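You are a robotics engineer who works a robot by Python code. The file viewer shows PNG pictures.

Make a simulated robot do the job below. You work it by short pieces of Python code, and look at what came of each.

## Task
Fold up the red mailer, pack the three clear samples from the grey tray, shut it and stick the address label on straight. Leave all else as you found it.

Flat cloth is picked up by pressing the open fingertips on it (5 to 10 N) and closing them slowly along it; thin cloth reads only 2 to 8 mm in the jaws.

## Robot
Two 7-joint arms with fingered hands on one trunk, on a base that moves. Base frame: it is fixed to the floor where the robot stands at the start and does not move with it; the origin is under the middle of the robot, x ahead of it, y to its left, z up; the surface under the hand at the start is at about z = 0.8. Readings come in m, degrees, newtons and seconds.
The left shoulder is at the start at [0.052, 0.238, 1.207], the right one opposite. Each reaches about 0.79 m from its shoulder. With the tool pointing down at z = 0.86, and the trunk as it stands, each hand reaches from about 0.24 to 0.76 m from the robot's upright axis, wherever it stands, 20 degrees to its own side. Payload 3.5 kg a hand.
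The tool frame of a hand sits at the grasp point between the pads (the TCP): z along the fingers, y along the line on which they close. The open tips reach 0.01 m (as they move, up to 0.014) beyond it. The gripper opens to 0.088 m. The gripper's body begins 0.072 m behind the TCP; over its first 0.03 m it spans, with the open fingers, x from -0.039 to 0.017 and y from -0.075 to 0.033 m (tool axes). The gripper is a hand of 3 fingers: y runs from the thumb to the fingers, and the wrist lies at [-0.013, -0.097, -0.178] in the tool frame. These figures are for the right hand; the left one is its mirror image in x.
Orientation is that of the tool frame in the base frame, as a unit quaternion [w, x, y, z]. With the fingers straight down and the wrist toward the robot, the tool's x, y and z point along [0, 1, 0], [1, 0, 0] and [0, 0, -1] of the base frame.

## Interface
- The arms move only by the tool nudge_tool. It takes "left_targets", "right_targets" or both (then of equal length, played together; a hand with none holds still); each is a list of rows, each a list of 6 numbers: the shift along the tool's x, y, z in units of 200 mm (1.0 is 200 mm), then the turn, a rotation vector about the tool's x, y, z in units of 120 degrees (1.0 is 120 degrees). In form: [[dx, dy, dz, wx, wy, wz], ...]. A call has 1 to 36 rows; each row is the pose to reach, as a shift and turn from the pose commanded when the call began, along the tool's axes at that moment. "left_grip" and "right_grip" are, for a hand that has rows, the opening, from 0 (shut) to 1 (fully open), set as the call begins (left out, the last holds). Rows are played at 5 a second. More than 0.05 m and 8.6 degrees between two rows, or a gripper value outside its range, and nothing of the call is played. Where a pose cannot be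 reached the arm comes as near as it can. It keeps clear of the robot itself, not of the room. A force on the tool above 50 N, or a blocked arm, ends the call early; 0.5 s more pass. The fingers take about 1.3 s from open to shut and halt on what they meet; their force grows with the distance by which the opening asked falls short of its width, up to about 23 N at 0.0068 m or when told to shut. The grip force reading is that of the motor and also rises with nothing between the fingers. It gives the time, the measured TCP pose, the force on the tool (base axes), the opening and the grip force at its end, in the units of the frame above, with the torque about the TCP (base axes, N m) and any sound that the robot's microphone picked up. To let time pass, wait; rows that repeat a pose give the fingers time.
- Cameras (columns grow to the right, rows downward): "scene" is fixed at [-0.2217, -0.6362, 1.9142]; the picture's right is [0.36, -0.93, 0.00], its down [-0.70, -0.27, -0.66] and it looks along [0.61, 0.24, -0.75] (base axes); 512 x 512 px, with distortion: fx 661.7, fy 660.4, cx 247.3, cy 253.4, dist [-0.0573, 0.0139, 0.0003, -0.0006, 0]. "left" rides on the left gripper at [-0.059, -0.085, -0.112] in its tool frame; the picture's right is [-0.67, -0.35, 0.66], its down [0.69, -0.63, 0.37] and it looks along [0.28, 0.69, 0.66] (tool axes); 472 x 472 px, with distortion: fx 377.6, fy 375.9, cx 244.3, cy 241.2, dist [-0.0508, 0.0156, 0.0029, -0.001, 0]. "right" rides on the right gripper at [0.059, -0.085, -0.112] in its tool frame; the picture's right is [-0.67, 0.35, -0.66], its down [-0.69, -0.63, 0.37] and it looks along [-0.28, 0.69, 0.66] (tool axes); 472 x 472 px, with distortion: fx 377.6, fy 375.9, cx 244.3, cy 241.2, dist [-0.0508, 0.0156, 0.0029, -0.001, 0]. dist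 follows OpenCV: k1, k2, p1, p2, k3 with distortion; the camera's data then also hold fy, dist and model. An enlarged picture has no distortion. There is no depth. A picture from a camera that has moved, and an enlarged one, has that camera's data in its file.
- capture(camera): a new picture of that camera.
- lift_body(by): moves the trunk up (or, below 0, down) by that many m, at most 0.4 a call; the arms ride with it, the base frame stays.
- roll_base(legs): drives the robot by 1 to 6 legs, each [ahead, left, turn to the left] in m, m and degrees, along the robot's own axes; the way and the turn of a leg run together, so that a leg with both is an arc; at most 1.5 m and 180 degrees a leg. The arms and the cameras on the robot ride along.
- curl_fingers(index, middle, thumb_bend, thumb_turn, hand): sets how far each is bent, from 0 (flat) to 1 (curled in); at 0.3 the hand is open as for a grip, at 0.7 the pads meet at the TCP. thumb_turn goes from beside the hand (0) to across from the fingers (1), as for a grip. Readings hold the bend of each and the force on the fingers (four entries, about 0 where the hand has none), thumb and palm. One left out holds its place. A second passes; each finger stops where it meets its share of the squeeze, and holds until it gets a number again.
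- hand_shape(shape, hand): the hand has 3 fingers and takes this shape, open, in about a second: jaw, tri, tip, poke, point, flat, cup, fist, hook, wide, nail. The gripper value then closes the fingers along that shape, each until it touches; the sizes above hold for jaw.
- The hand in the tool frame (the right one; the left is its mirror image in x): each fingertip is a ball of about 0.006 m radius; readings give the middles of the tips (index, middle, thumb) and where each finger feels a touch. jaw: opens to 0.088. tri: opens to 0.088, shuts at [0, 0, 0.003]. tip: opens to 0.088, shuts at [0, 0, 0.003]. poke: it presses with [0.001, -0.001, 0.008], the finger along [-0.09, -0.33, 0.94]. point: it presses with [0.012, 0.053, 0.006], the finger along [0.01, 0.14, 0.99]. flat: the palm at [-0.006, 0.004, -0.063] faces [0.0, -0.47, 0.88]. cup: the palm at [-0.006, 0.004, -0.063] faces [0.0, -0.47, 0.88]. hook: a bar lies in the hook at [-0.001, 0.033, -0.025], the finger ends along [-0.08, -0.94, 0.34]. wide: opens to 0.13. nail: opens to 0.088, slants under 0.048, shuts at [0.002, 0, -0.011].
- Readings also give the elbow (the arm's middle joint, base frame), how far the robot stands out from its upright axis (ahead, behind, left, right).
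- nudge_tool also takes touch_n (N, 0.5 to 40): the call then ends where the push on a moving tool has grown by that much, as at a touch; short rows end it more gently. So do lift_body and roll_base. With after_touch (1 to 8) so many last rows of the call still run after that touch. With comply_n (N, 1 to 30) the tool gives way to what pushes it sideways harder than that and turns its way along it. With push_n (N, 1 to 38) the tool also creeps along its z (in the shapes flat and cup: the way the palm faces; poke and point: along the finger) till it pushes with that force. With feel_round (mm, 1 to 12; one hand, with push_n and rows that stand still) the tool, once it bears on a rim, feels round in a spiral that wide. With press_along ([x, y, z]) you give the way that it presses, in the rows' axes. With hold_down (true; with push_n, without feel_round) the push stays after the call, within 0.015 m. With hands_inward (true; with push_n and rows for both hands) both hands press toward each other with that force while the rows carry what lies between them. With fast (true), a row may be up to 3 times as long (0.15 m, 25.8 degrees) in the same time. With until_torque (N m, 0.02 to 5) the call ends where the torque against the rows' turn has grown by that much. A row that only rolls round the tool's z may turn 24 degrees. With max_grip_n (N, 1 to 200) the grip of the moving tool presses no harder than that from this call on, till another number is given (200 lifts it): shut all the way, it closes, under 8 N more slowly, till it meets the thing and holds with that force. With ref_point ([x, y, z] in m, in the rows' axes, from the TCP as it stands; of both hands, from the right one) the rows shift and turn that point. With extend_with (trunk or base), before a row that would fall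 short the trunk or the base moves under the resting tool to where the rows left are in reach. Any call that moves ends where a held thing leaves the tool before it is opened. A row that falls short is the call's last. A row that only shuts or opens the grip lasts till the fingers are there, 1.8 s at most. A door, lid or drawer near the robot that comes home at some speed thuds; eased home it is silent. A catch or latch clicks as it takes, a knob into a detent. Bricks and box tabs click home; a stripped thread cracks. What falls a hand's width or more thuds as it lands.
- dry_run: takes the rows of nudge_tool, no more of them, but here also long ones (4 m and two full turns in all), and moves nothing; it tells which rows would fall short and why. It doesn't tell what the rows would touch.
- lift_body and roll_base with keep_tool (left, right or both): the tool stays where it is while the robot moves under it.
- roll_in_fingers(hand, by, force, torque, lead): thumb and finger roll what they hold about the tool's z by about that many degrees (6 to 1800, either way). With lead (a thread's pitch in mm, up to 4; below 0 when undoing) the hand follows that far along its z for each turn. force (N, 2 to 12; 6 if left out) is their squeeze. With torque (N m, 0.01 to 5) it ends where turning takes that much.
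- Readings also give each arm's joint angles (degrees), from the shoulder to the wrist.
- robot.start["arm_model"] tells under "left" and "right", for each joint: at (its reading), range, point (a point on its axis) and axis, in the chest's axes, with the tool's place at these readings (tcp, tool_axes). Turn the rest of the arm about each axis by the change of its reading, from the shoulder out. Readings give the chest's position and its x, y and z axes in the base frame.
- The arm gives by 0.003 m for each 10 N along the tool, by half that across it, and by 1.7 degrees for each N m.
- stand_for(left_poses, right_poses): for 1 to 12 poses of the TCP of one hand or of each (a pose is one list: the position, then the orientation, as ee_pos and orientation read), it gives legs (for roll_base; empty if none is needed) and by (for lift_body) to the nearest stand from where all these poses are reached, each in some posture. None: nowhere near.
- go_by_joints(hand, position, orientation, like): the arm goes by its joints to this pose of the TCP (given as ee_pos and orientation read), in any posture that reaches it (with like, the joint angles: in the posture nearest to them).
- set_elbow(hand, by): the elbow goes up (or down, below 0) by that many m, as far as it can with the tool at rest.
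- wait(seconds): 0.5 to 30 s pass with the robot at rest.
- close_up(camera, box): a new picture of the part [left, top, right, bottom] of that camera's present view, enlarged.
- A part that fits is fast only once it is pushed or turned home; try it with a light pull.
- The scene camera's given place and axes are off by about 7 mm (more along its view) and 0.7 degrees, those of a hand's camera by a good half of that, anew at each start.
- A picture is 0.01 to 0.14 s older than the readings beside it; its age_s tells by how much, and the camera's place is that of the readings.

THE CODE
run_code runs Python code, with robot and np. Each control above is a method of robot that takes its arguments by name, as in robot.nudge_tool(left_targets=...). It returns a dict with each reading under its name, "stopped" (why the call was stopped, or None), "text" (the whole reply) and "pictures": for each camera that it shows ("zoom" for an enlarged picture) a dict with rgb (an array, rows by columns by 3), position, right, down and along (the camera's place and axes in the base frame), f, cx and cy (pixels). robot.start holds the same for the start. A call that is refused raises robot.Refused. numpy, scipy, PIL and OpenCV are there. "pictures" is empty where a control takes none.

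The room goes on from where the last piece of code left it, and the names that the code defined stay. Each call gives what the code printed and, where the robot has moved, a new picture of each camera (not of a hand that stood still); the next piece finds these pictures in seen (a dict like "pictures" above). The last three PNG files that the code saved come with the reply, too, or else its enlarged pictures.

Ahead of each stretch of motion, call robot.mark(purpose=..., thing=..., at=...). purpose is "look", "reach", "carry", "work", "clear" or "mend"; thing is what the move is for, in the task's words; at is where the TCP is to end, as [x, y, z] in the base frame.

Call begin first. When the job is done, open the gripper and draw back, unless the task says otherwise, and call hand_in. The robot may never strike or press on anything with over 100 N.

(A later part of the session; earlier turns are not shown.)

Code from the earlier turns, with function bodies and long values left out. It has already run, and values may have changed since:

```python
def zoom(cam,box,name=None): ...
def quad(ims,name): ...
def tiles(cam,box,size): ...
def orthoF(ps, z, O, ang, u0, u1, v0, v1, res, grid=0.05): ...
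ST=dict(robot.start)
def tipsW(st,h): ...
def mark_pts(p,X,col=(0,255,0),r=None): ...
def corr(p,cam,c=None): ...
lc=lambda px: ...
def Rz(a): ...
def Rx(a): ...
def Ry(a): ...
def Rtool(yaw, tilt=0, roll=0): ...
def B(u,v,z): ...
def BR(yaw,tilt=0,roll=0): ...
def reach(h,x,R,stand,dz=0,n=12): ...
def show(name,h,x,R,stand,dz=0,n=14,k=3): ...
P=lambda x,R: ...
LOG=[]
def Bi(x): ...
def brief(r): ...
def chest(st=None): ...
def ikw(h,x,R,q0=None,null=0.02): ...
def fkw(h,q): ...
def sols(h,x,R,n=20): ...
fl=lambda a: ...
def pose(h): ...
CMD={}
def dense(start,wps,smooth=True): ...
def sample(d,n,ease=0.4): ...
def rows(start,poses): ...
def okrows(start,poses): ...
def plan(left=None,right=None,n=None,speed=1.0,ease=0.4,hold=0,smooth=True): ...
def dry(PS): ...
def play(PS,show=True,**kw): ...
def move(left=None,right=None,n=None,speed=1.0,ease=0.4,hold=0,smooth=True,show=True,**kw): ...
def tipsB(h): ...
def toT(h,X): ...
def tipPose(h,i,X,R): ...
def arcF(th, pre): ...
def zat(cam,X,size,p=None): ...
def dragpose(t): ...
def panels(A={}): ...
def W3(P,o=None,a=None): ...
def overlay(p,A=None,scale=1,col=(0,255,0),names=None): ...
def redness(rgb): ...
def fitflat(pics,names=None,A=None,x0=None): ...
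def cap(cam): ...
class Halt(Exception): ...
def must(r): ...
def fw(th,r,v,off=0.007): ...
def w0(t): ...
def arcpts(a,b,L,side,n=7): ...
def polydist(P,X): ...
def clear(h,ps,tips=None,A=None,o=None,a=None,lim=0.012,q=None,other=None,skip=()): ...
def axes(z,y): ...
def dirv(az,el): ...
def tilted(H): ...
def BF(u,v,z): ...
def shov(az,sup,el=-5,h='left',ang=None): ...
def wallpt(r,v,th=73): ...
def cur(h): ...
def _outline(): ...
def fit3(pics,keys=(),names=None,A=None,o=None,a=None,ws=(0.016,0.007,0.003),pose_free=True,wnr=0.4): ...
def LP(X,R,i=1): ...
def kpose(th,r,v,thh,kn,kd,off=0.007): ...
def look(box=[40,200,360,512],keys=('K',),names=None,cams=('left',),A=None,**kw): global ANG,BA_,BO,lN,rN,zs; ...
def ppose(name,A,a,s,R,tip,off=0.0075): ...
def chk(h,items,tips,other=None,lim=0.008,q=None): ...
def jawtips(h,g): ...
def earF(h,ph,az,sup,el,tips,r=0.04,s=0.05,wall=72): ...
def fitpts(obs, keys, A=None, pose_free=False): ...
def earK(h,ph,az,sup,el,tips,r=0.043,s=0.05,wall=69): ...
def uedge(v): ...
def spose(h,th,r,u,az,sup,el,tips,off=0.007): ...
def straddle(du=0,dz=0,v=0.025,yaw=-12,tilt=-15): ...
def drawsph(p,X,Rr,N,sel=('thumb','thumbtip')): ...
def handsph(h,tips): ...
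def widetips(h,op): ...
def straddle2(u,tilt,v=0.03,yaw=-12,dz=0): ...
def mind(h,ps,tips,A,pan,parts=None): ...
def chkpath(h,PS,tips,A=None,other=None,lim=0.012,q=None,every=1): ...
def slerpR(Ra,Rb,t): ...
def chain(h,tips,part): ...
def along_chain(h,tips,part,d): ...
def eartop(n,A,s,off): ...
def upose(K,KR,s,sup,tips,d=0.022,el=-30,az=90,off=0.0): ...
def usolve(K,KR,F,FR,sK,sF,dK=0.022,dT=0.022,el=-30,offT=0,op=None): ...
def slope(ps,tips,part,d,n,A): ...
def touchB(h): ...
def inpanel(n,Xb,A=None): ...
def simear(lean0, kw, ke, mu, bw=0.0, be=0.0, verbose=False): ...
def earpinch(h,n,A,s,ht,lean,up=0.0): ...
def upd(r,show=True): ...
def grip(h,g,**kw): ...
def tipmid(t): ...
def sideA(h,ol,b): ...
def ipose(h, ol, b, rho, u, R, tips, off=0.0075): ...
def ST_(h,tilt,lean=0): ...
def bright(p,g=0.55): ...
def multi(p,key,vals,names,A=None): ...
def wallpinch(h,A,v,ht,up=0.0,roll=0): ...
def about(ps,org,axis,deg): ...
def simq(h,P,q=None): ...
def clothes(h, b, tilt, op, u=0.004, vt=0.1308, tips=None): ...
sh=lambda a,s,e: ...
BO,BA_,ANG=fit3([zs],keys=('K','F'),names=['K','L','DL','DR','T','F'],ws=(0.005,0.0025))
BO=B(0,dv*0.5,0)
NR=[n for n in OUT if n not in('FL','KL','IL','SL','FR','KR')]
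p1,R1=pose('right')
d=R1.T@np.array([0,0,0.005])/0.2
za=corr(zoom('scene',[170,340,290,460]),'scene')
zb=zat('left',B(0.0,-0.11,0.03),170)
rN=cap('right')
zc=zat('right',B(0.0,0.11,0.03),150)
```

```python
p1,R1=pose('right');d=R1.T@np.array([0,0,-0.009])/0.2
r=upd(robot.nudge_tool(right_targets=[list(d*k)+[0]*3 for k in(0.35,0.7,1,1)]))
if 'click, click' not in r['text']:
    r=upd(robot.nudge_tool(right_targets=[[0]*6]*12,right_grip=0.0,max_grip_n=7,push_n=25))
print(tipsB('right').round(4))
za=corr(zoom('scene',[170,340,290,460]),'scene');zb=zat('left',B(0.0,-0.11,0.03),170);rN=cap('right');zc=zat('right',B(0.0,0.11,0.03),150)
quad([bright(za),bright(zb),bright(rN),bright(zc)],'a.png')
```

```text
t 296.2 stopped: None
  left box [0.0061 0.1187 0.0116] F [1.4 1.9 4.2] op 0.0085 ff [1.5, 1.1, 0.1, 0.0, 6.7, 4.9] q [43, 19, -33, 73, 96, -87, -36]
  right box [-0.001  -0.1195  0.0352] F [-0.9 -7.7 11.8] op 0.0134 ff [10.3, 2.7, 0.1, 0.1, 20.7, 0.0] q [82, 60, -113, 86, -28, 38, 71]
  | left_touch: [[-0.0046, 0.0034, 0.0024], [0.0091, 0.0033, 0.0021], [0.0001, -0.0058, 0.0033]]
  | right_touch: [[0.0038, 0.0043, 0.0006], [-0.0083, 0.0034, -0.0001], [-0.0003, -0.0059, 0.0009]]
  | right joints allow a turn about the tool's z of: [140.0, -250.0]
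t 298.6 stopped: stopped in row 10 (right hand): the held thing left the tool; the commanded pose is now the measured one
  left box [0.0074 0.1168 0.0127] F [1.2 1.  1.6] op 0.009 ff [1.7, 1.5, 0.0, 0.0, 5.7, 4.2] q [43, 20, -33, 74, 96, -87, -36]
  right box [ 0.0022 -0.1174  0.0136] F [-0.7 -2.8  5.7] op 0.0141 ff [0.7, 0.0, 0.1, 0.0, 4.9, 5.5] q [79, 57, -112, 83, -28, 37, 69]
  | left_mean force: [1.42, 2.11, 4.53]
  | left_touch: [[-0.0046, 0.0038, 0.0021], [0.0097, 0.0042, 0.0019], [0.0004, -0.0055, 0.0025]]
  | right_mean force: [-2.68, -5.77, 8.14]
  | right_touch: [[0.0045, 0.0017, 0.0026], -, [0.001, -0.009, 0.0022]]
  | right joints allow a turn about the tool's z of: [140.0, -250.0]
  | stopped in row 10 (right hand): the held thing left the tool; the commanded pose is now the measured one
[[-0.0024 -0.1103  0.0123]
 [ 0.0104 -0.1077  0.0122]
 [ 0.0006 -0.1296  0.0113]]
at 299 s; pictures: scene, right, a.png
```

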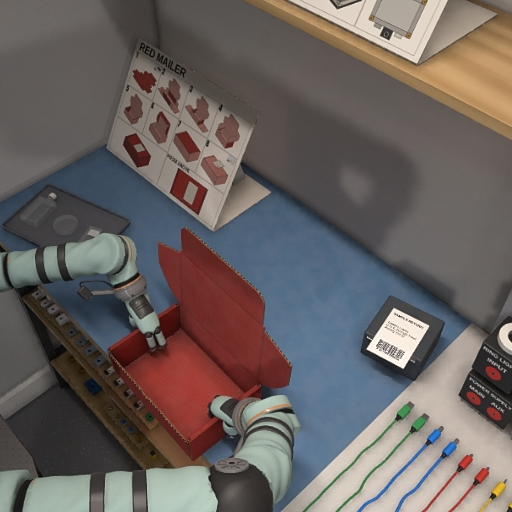

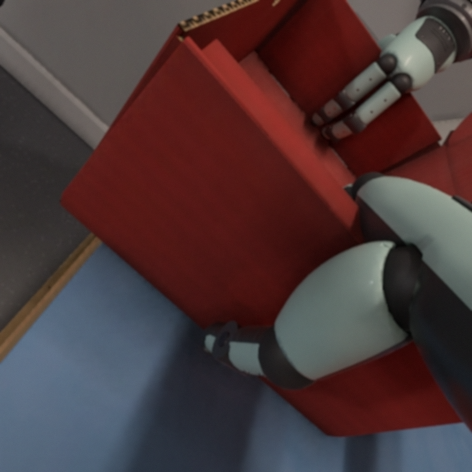

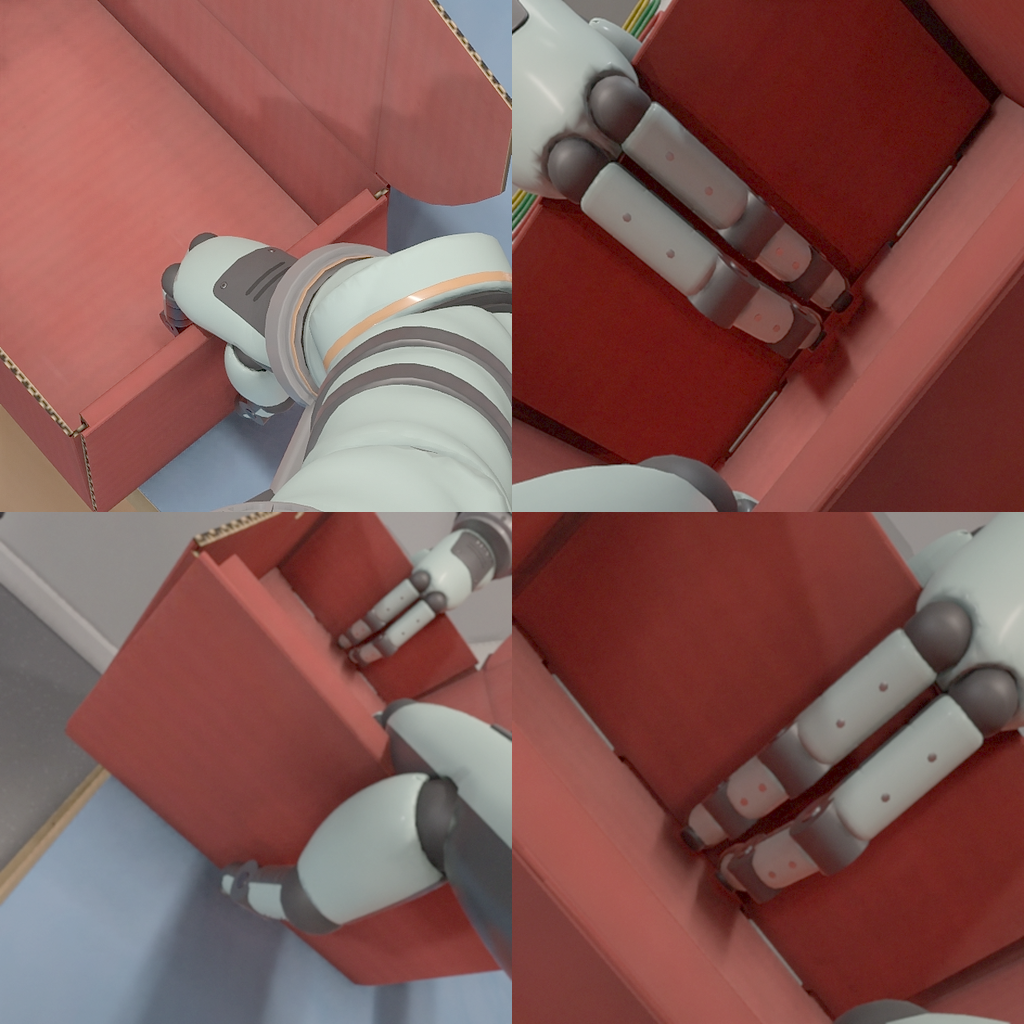

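```python
p1,R1=pose('right');d=R1.T@(Rz(BA_)@np.array([0,-0.002,0]))/0.2
r=upd(robot.nudge_tool(right_targets=[list(d)+[0]*3]*8,right_grip=0.0,max_grip_n=12,push_n=27))
print(tipsB('right').round(4))
za=corr(zoom('scene',[170,340,290,460]),'scene');zb=zat('left',B(0.0,-0.11,0.03),170);rN=cap('right');zc=zat('right',B(0.0,0.11,0.03),150)
quad([bright(za),bright(zb),bright(rN),bright(zc)],'a.png')
```

```text
t 300.4 stopped: None
  left box [0.0049 0.1187 0.0124] F [ 0.9 -0.4  1.3] op 0.0091 ff [1.9, 1.8, 0.0, 0.0, 5.2, 4.0] q [43, 19, -33, 73, 96, -87, -36]
  right box [ 0.0006 -0.1159  0.0129] F [-1.9 -2.3 26.7] op 0.0113 ff [4.2, 0.8, 0.0, 0.1, 13.0, 20.5] q [79, 57, -112, 82, -28, 37, 69]
  | left_mean force: [0.61, -0.6, 0.7]
  | left_touch: [[-0.005, 0.0035, 0.002], [0.0102, 0.0036, 0.0012], [-0.0002, -0.0046, 0.0022]]
  | right_mean force: [-2.49, -1.83, 25.02]
  | right_touch: [[0.0047, 0.0021, 0.0019], [-0.0088, 0.0012, 0.0011], [0.0013, -0.0083, 0.002]]
  | right joints allow a turn about the tool's z of: [140.0, -250.0]
[[-0.0041 -0.1106  0.0106]
 [ 0.0092 -0.1089  0.0132]
 [-0.     -0.1276  0.0096]]
at 300 s; pictures: scene, a.png
```

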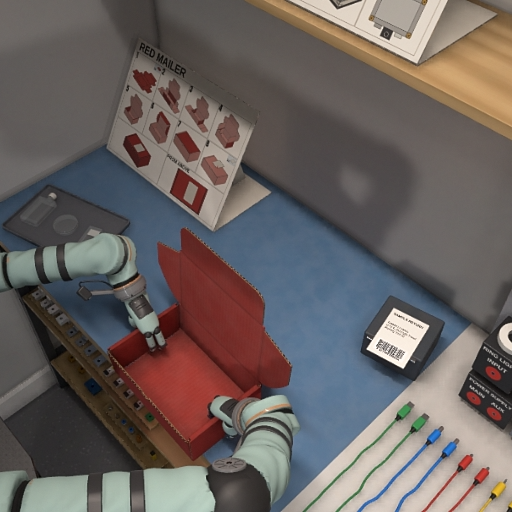

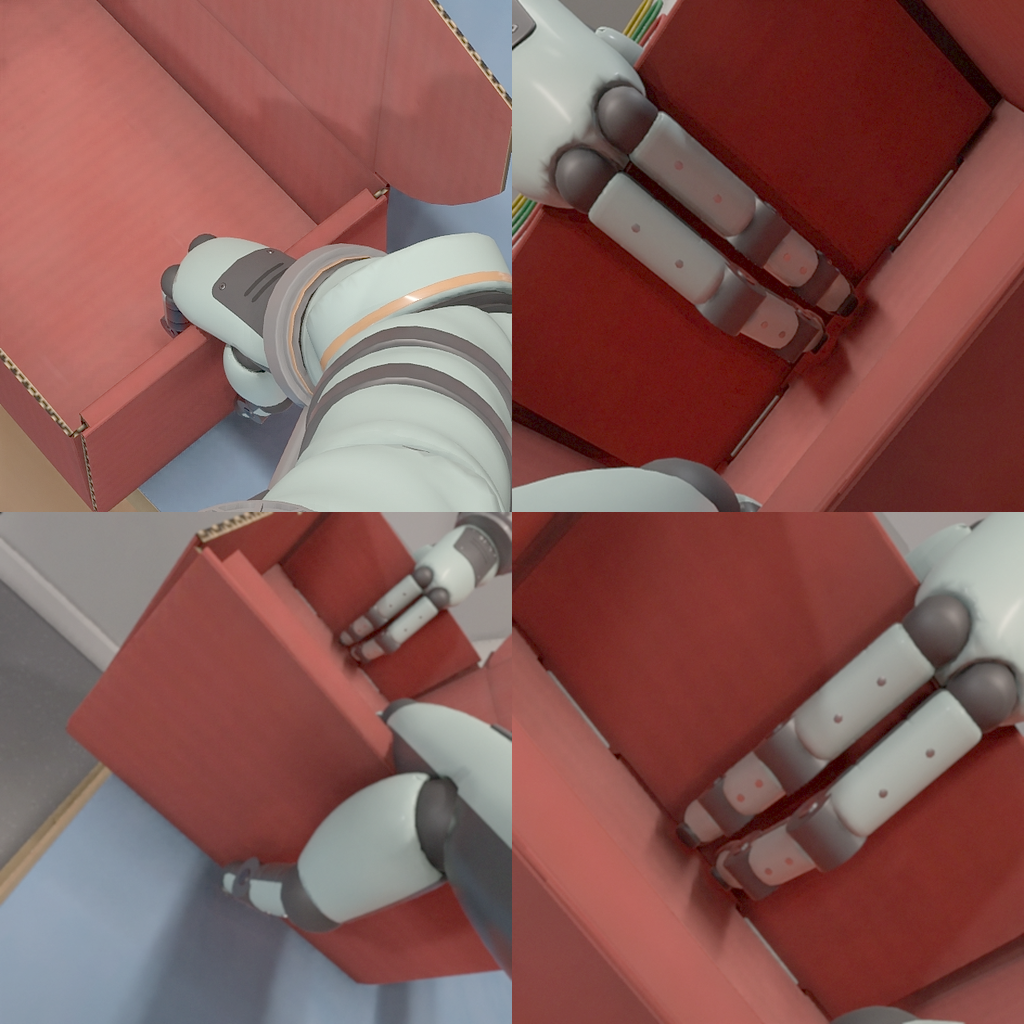

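```python
print([l['text'] for l in LOG[-6:] if 'heard' in l['text']])
zs_=[zat('left',B(-0.042,-0.117,0.004),80),zat('left',B(0.042,-0.117,0.004),80),zat('right',B(-0.042,0.117,0.004),80),zat('right',B(0.042,0.117,0.004),80)]
quad([bright(z,0.5) for z in zs_],'a.png')
look(keys=('K','F'),cams=('right','left'),A={'OR':90,'SR':85,'IR':95},names=NR)
```

```text
[]
fit d [ 0.0007 -0.0017  0.    ] ang -27.25 {'K': np.float64(83.8), 'F': np.float64(86.8)} -112.2
edge 0.0624
at 300 s; pictures: a.png, o1.png, o2.png
```

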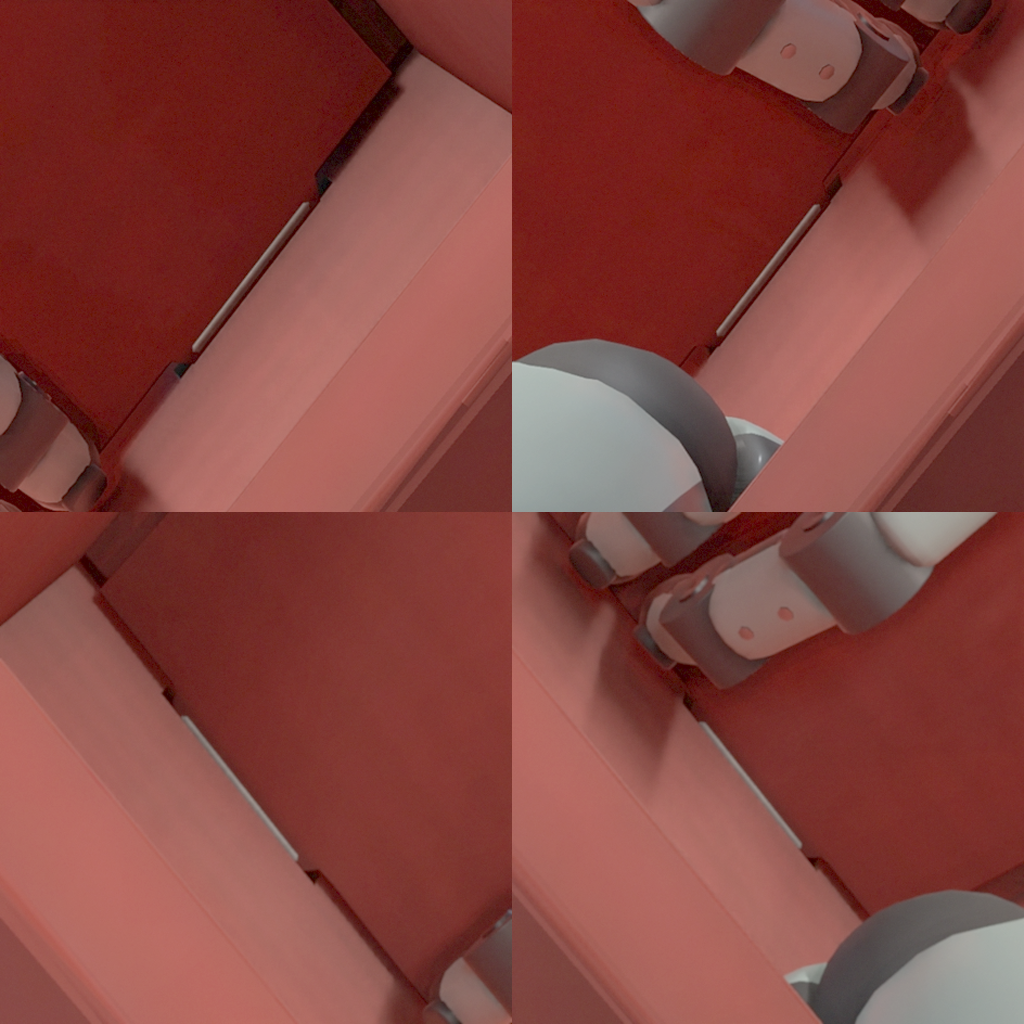

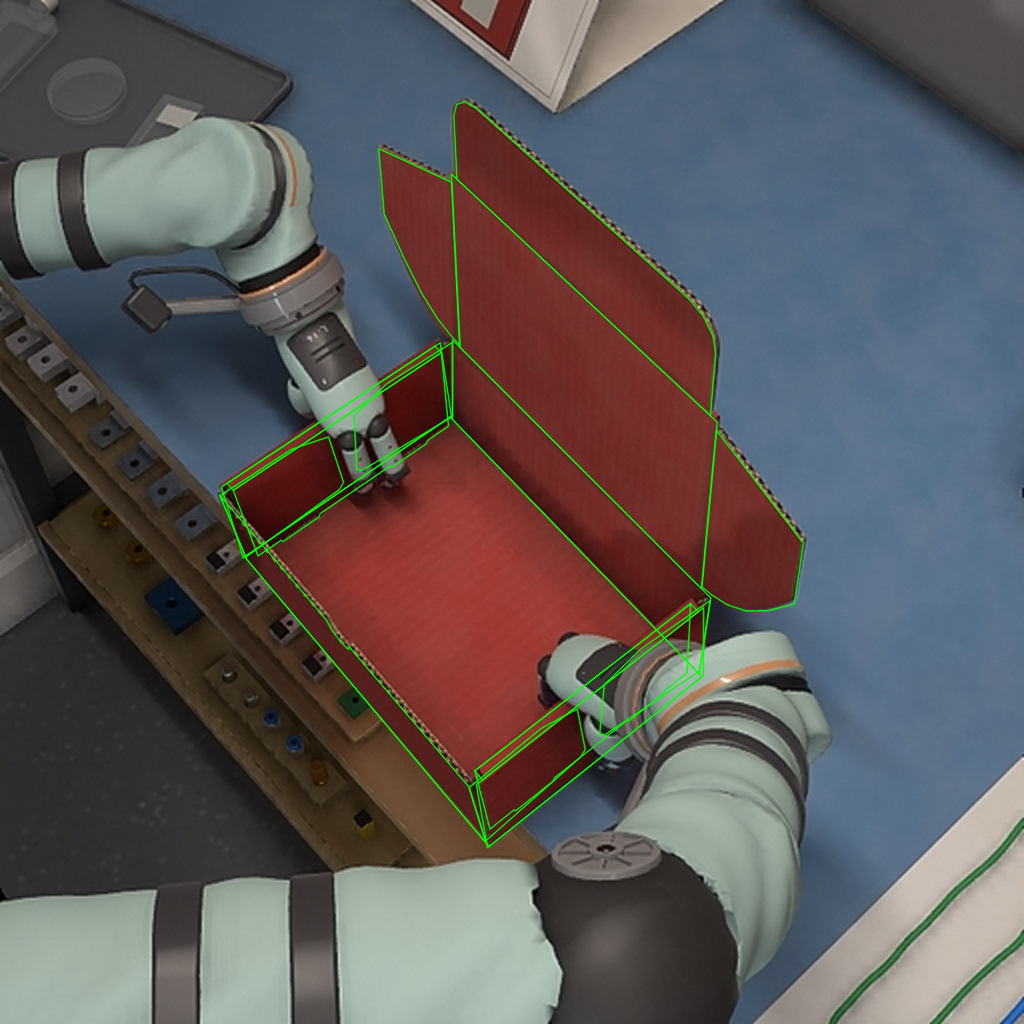

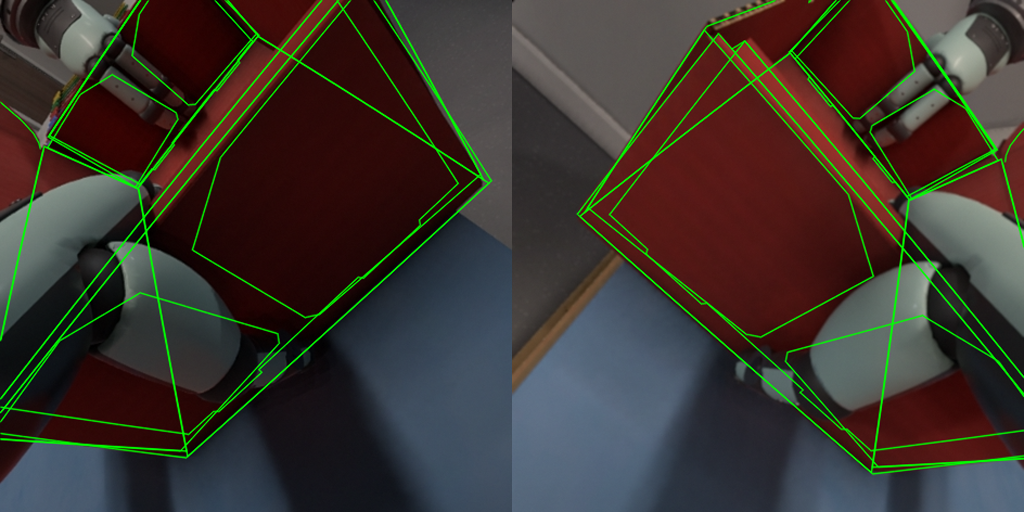

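```python
r=upd(robot.nudge_tool(right_targets=[[0]*6]*7,right_grip=0.0,max_grip_n=6,push_n=37))
print(tipsB('right').round(4))
zs_=[zat('left',B(-0.042,-0.117,0.004),80),zat('left',B(0.042,-0.117,0.004),80)]
quad([bright(z,0.5) for z in zs_],'a.png')
```

```text
t 302.0 stopped: None
  left box [0.0034 0.1204 0.0124] F [ 0.2 -1.2  0.2] op 0.0091 ff [2.0, 1.8, 0.0, 0.0, 5.2, 3.9] q [43, 19, -33, 73, 96, -87, -36]
  right box [ 0.0018 -0.1152  0.0104] F [-1.8 -3.5 37.7] op 0.0123 ff [0.8, 0.0, 0.0, 0.0, 8.2, 30.5] q [78, 57, -112, 82, -28, 37, 69]
  | left_mean force: [0.91, -1.32, 0.08]
  | left_touch: [[-0.0051, 0.0046, 0.0017], [0.0096, 0.004, 0.0019], [0.001, -0.0048, 0.0019]]
  | right_mean force: [-3.39, -2.04, 35.15]
  | right_touch: [[0.0051, 0.0013, 0.0022], -, [0.002, -0.0102, 0.002]]
  | right joints allow a turn about the tool's z of: [140.0, -250.0]
[[-0.0029 -0.11    0.0081]
 [ 0.0111 -0.1064  0.0086]
 [ 0.0013 -0.1291  0.0072]]
at 302 s; pictures: scene, a.png
```

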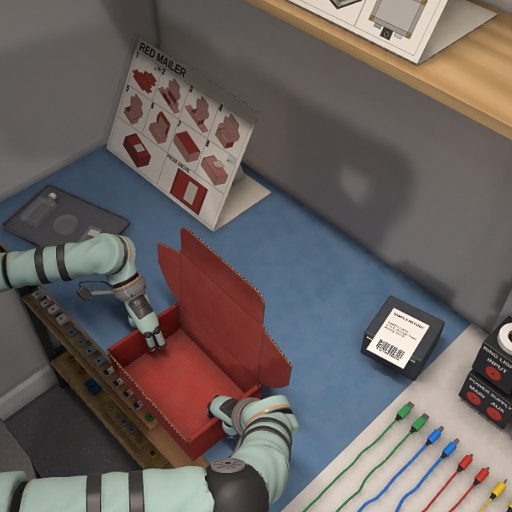

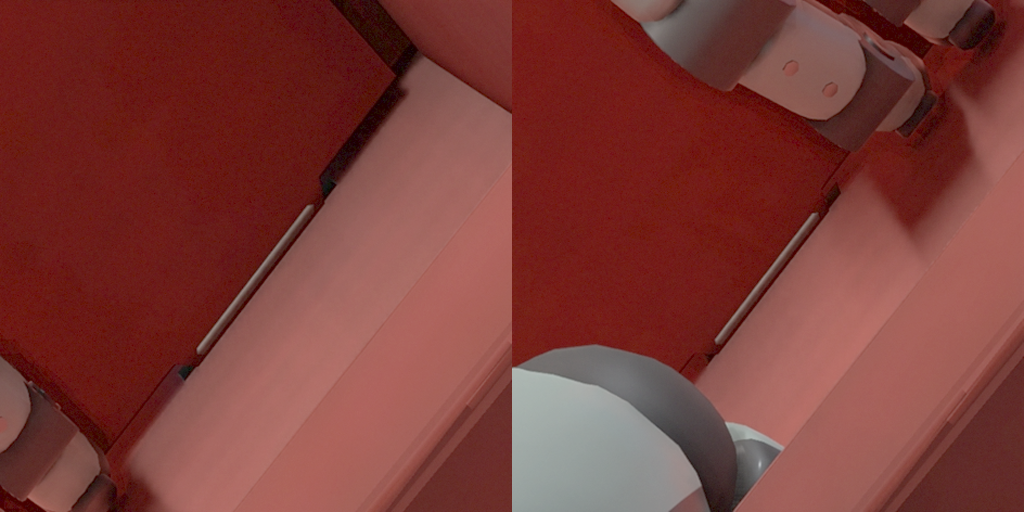

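```python
p1,R1=pose('right');d=R1.T@(Rz(BA_)@np.array([0,-0.002,0.0145]))/0.2
r=upd(robot.nudge_tool(right_targets=[list(d*0.6)+[0]*3]+[list(d)+[0]*3]*2))
r=grip('right',0.0,max_grip_n=200)
print(tipsB('right').round(4),tipsB('left').round(4))
zs_=[zat('left',B(-0.042,-0.117,0.004),80),zat('left',B(0.042,-0.117,0.004),80)]
quad([bright(z,0.5) for z in zs_],'a.png')
```

```text
t 303.0 stopped: None
  left box [0.0062 0.1206 0.0133] F [ 0.5 -0.7  0.6] op 0.0091 ff [2.0, 1.9, 0.0, 0.0, 5.2, 4.5] q [43, 20, -34, 74, 96, -87, -35]
  right box [ 0.     -0.1155  0.0122] F [0.1 2.6 2.4] op 0.0114 ff [1.6, 0.5, 0.0, 0.0, 4.0, 7.6] q [79, 58, -112, 83, -28, 37, 69]
  | left_touch: [[-0.0062, 0.0041, 0.002], [0.0102, 0.0035, 0.0017], [-0.0005, -0.0052, 0.002]]
  | right_touch: [[0.0053, 0.0033, 0.0018], [-0.0087, 0.0035, 0.0017], [-0.0001, -0.0081, 0.0013]]
  | right joints allow a turn about the tool's z of: [140.0, -250.0]
t 303.7 stopped: None
  left box [0.006  0.1206 0.0133] F [ 0.6 -0.7  1.3] op 0.0091 ff [1.9, 1.8, 0.0, 0.0, 5.2, 4.4] q [43, 20, -34, 74, 96, -87, -35]
  right box [ 0.0002 -0.1169  0.0131] F [1.4 2.3 3.4] op 0.0081 ff [10.6, 4.1, 0.0, 0.0, 19.0, 8.9] q [79, 57, -112, 83, -28, 37, 69]
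  | left_mean force: [-0.09, -1.0, 1.33]
  | left_touch: [[-0.0048, 0.0032, 0.002], [0.0103, 0.0044, 0.0018], [0.0001, -0.0046, 0.0023]]
  | right_mean force: [0.83, 2.29, 3.72]
  | right_touch: [[0.0052, 0.0008, 0.0015], [-0.0085, 0.0013, 0.0007], [0.0001, -0.0071, 0.0022]]
  | right joints allow a turn about the tool's z of: [140.0, -250.0]
[[-0.0042 -0.1116  0.0119]
 [ 0.01   -0.1109  0.0128]
 [ 0.0005 -0.1275  0.0101]] [[0.0013 0.1115 0.0113]
 [0.0157 0.1127 0.0118]
 [0.0066 0.1304 0.0107]]
at 304 s; pictures: scene, right, a.png
```

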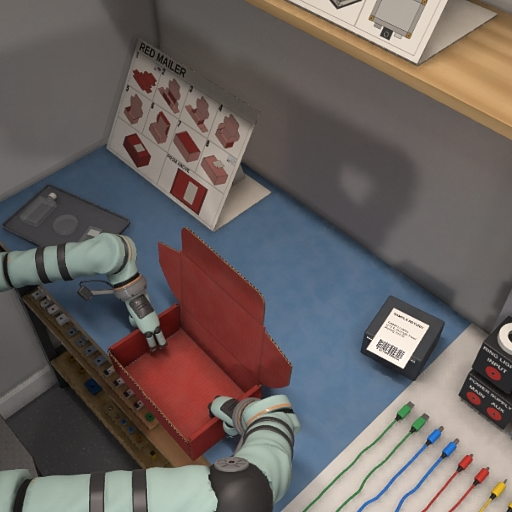

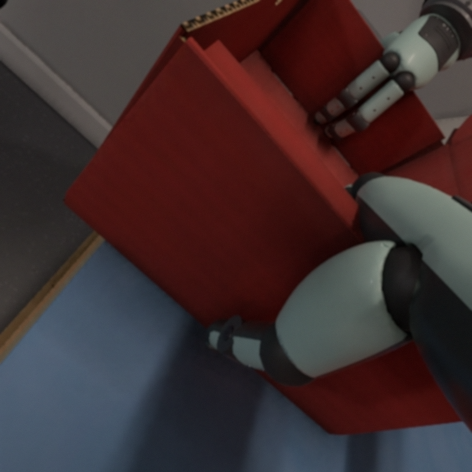

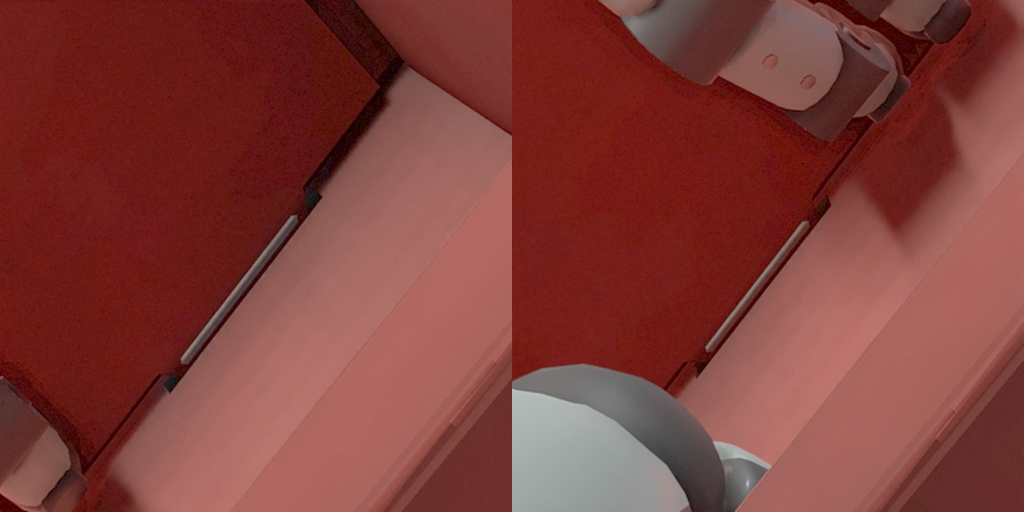

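```python
r=upd(robot.nudge_tool(right_targets=[[0]*6]*7,push_n=30))
print(tipsB('right').round(4))
zs_=[zat('left',B(-0.042,-0.117,0.004),80),zat('left',B(0.042,-0.117,0.004),80)]
quad([bright(z,0.5) for z in zs_],'a.png')
```

```text
t 305.2 stopped: None
  left box [0.0043 0.1209 0.012 ] F [ 1.1 -1.1  2.6] op 0.0082 ff [2.4, 1.4, 0.0, 0.0, 5.4, 3.1] q [43, 19, -33, 73, 96, -87, -36]
  right box [ 0.0015 -0.1162  0.0118] F [ 0.5 -4.5 30.4] op 0.0069 ff [11.1, 4.6, 0.0, 0.0, 26.4, 18.2] q [79, 57, -112, 82, -28, 37, 69]
  | left_mean force: [1.25, -0.88, 0.89]
  | left_touch: [[-0.0049, 0.0038, 0.0019], [0.0082, 0.0038, 0.0021], [-0.0009, -0.0052, 0.0032]]
  | right_mean force: [-1.02, -1.91, 24.6]
  | right_touch: [[0.0054, 0.001, 0.0011], [-0.0082, 0.0007, 0.0012], [0.0011, -0.0075, 0.0019]]
  | right joints allow a turn about the tool's z of: [140.0, -250.0]
  | heard: click, click
[[-0.0048 -0.1116  0.0104]
 [ 0.0105 -0.1105  0.0097]
 [ 0.0002 -0.1274  0.0088]]
at 305 s; pictures: scene, a.png
```

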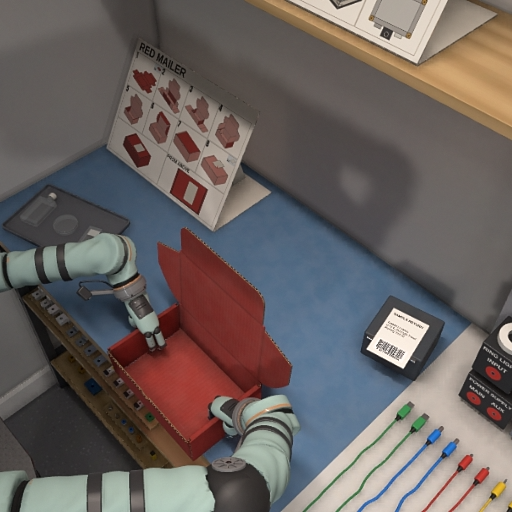

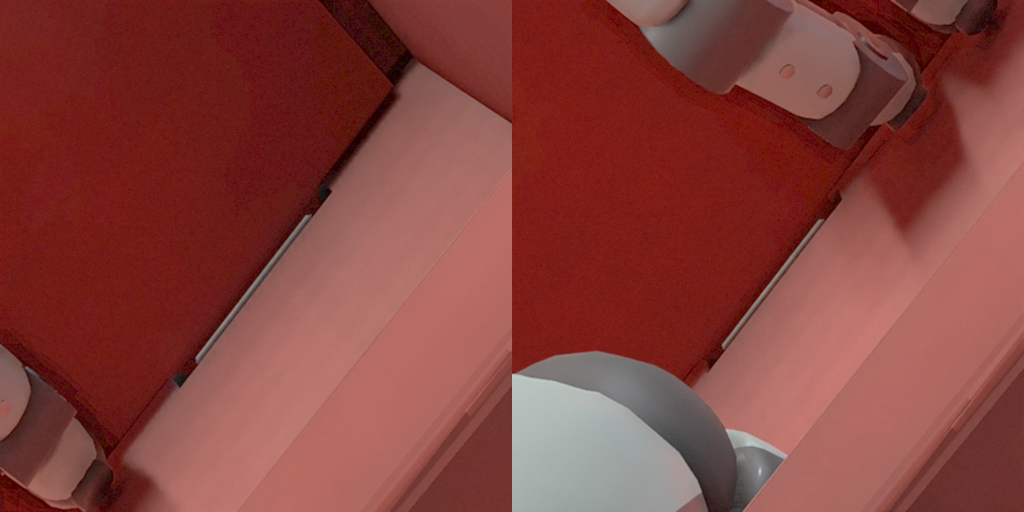

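```python
ANG.update(OR=90,SR=90,IR=90,OL=90,SL=90,IL=90,FR=90,KR=90,FL=90,KL=90)
cl=Bi((tipsW(ST,'left')[2]+tipsW(ST,'left')[:2].mean(0))/2);cr=Bi((tipsW(ST,'right')[2]+tipsW(ST,'right')[:2].mean(0))/2);print(cl,cr)
print('robot',Bi([ST['robot x, y, heading'][0],ST['robot x, y, heading'][1],0.8]).round(3))
for n,x in(('card',(0.718,-0.15)),('disp',(0.505,-0.617)),('tray1',(0.51,0.04)),('tray2',(0.71,0.04)),('slide',(0.58,0.098)),('dish',(0.603,0.172)),('flask',(0.613,0.257))): print(n,Bi([*x,0.8]).round(3))
pic=cap('scene');zs=corr(zoom('scene',[0,0,512,512]),'scene')
T2=[corr(t,'scene') for t in tiles('scene',[0,150,512,512],190)]
orthoF(T2,0.801,BO,BA_,-0.15,0.62,-0.45,0.75,0.0012).save('a.png')
```

```text
[0.00576375 0.12130835 0.00990257] [ 0.00152434 -0.11922564  0.00943951]
robot [-0.473  0.064 -0.001]
card [ 0.3    0.294 -0.001]
disp [ 0.325 -0.219 -0.001]
tray1 [ 0.028  0.368 -0.001]
tray2 [ 0.206  0.459 -0.001]
slide [ 0.064  0.451 -0.001]
dish [ 0.05   0.528 -0.001]
flask [ 0.02   0.608 -0.001]
at 305 s; pictures: a.png
```

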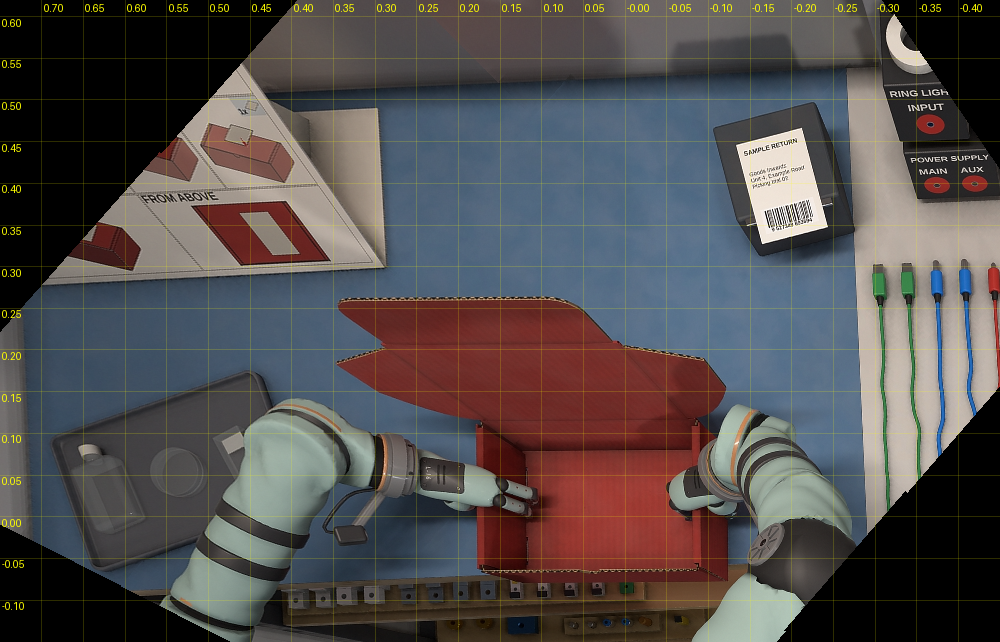

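```python
import inspect
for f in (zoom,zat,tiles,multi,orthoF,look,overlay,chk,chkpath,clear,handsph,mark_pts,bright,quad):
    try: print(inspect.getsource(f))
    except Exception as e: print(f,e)
from PIL import Image
p=cap('scene');Image.fromarray(p['rgb']).resize((1024,1024),Image.LANCZOS).save('s.png')
```

```text
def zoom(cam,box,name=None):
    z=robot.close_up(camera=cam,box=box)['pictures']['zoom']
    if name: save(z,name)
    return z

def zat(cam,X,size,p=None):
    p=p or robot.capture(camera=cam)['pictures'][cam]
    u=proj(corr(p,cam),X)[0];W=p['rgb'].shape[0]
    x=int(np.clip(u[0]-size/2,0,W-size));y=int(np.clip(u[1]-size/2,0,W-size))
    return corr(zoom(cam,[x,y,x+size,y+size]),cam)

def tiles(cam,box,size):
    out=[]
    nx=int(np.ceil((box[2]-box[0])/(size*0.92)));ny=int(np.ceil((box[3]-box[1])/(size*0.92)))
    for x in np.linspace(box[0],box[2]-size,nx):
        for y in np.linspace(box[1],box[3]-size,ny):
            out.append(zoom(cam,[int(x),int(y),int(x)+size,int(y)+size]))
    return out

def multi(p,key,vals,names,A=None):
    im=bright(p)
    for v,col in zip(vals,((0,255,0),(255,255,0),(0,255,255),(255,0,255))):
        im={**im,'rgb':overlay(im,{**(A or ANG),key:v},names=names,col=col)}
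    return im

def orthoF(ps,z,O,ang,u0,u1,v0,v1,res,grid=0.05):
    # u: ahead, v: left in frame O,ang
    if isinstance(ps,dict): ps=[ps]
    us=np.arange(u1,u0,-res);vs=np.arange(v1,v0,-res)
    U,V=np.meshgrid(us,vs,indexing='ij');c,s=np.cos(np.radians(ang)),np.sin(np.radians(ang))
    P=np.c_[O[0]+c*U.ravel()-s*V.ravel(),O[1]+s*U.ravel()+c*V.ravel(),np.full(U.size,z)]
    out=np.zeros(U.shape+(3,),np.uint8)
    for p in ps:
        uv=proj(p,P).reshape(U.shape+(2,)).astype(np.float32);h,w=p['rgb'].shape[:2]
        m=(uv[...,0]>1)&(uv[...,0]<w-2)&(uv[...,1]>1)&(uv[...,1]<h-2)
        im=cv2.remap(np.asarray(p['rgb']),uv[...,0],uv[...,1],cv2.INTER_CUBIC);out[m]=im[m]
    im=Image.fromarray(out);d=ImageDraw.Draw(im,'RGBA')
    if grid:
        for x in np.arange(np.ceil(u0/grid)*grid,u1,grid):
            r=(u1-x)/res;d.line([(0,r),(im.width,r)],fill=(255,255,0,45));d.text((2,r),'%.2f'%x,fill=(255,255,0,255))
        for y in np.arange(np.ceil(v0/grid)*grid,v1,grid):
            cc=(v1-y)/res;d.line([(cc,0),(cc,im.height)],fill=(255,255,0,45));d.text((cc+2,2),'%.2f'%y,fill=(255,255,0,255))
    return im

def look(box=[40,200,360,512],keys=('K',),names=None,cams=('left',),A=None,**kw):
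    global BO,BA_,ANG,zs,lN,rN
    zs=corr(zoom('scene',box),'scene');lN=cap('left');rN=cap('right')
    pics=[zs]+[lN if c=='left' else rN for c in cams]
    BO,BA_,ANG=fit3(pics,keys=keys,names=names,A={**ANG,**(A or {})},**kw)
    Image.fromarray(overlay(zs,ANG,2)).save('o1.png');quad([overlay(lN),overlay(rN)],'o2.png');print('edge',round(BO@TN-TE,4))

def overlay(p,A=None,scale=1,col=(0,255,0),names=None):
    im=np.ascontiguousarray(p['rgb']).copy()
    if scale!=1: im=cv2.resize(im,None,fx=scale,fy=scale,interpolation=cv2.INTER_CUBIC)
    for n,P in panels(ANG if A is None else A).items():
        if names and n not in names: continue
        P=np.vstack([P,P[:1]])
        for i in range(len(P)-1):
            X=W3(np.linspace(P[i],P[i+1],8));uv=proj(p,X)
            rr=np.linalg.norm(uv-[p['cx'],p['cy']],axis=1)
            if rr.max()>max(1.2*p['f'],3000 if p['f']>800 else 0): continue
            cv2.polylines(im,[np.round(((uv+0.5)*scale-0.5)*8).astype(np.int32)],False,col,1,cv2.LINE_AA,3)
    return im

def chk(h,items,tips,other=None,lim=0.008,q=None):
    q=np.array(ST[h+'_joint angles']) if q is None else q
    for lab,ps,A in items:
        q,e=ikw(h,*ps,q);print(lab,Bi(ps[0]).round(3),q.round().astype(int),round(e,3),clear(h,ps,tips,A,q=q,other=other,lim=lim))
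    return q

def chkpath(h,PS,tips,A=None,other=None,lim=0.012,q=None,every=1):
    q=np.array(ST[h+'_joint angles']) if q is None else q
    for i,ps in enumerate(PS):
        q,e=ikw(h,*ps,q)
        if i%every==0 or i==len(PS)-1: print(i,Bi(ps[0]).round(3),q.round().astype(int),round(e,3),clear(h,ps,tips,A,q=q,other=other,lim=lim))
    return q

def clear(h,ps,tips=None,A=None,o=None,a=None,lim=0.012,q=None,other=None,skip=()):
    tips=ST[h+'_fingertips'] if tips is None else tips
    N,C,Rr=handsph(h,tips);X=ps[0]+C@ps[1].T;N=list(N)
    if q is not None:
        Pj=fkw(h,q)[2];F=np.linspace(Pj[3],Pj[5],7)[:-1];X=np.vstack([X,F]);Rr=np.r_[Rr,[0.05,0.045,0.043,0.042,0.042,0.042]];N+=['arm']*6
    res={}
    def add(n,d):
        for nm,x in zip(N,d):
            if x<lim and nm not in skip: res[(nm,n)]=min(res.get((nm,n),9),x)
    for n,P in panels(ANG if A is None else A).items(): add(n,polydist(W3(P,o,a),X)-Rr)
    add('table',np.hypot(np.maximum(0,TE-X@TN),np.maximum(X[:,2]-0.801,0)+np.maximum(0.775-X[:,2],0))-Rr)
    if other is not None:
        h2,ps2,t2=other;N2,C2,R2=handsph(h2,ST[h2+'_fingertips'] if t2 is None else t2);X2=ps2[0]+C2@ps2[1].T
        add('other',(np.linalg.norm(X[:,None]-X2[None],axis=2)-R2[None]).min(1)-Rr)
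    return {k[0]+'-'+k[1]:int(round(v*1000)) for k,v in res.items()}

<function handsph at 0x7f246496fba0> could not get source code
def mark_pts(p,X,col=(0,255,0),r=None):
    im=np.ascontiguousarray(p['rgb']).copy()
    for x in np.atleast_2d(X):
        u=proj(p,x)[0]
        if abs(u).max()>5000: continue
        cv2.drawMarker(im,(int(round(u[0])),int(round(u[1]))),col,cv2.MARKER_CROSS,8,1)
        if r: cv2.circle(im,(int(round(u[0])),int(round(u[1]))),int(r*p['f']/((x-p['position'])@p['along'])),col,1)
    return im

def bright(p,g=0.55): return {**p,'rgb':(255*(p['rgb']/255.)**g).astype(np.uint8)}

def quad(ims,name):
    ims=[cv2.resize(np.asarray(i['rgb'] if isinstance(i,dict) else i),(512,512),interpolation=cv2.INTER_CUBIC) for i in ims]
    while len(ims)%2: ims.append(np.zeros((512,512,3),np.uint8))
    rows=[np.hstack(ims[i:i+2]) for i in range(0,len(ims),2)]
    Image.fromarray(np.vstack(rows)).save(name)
at 305 s; pictures: s.png
```

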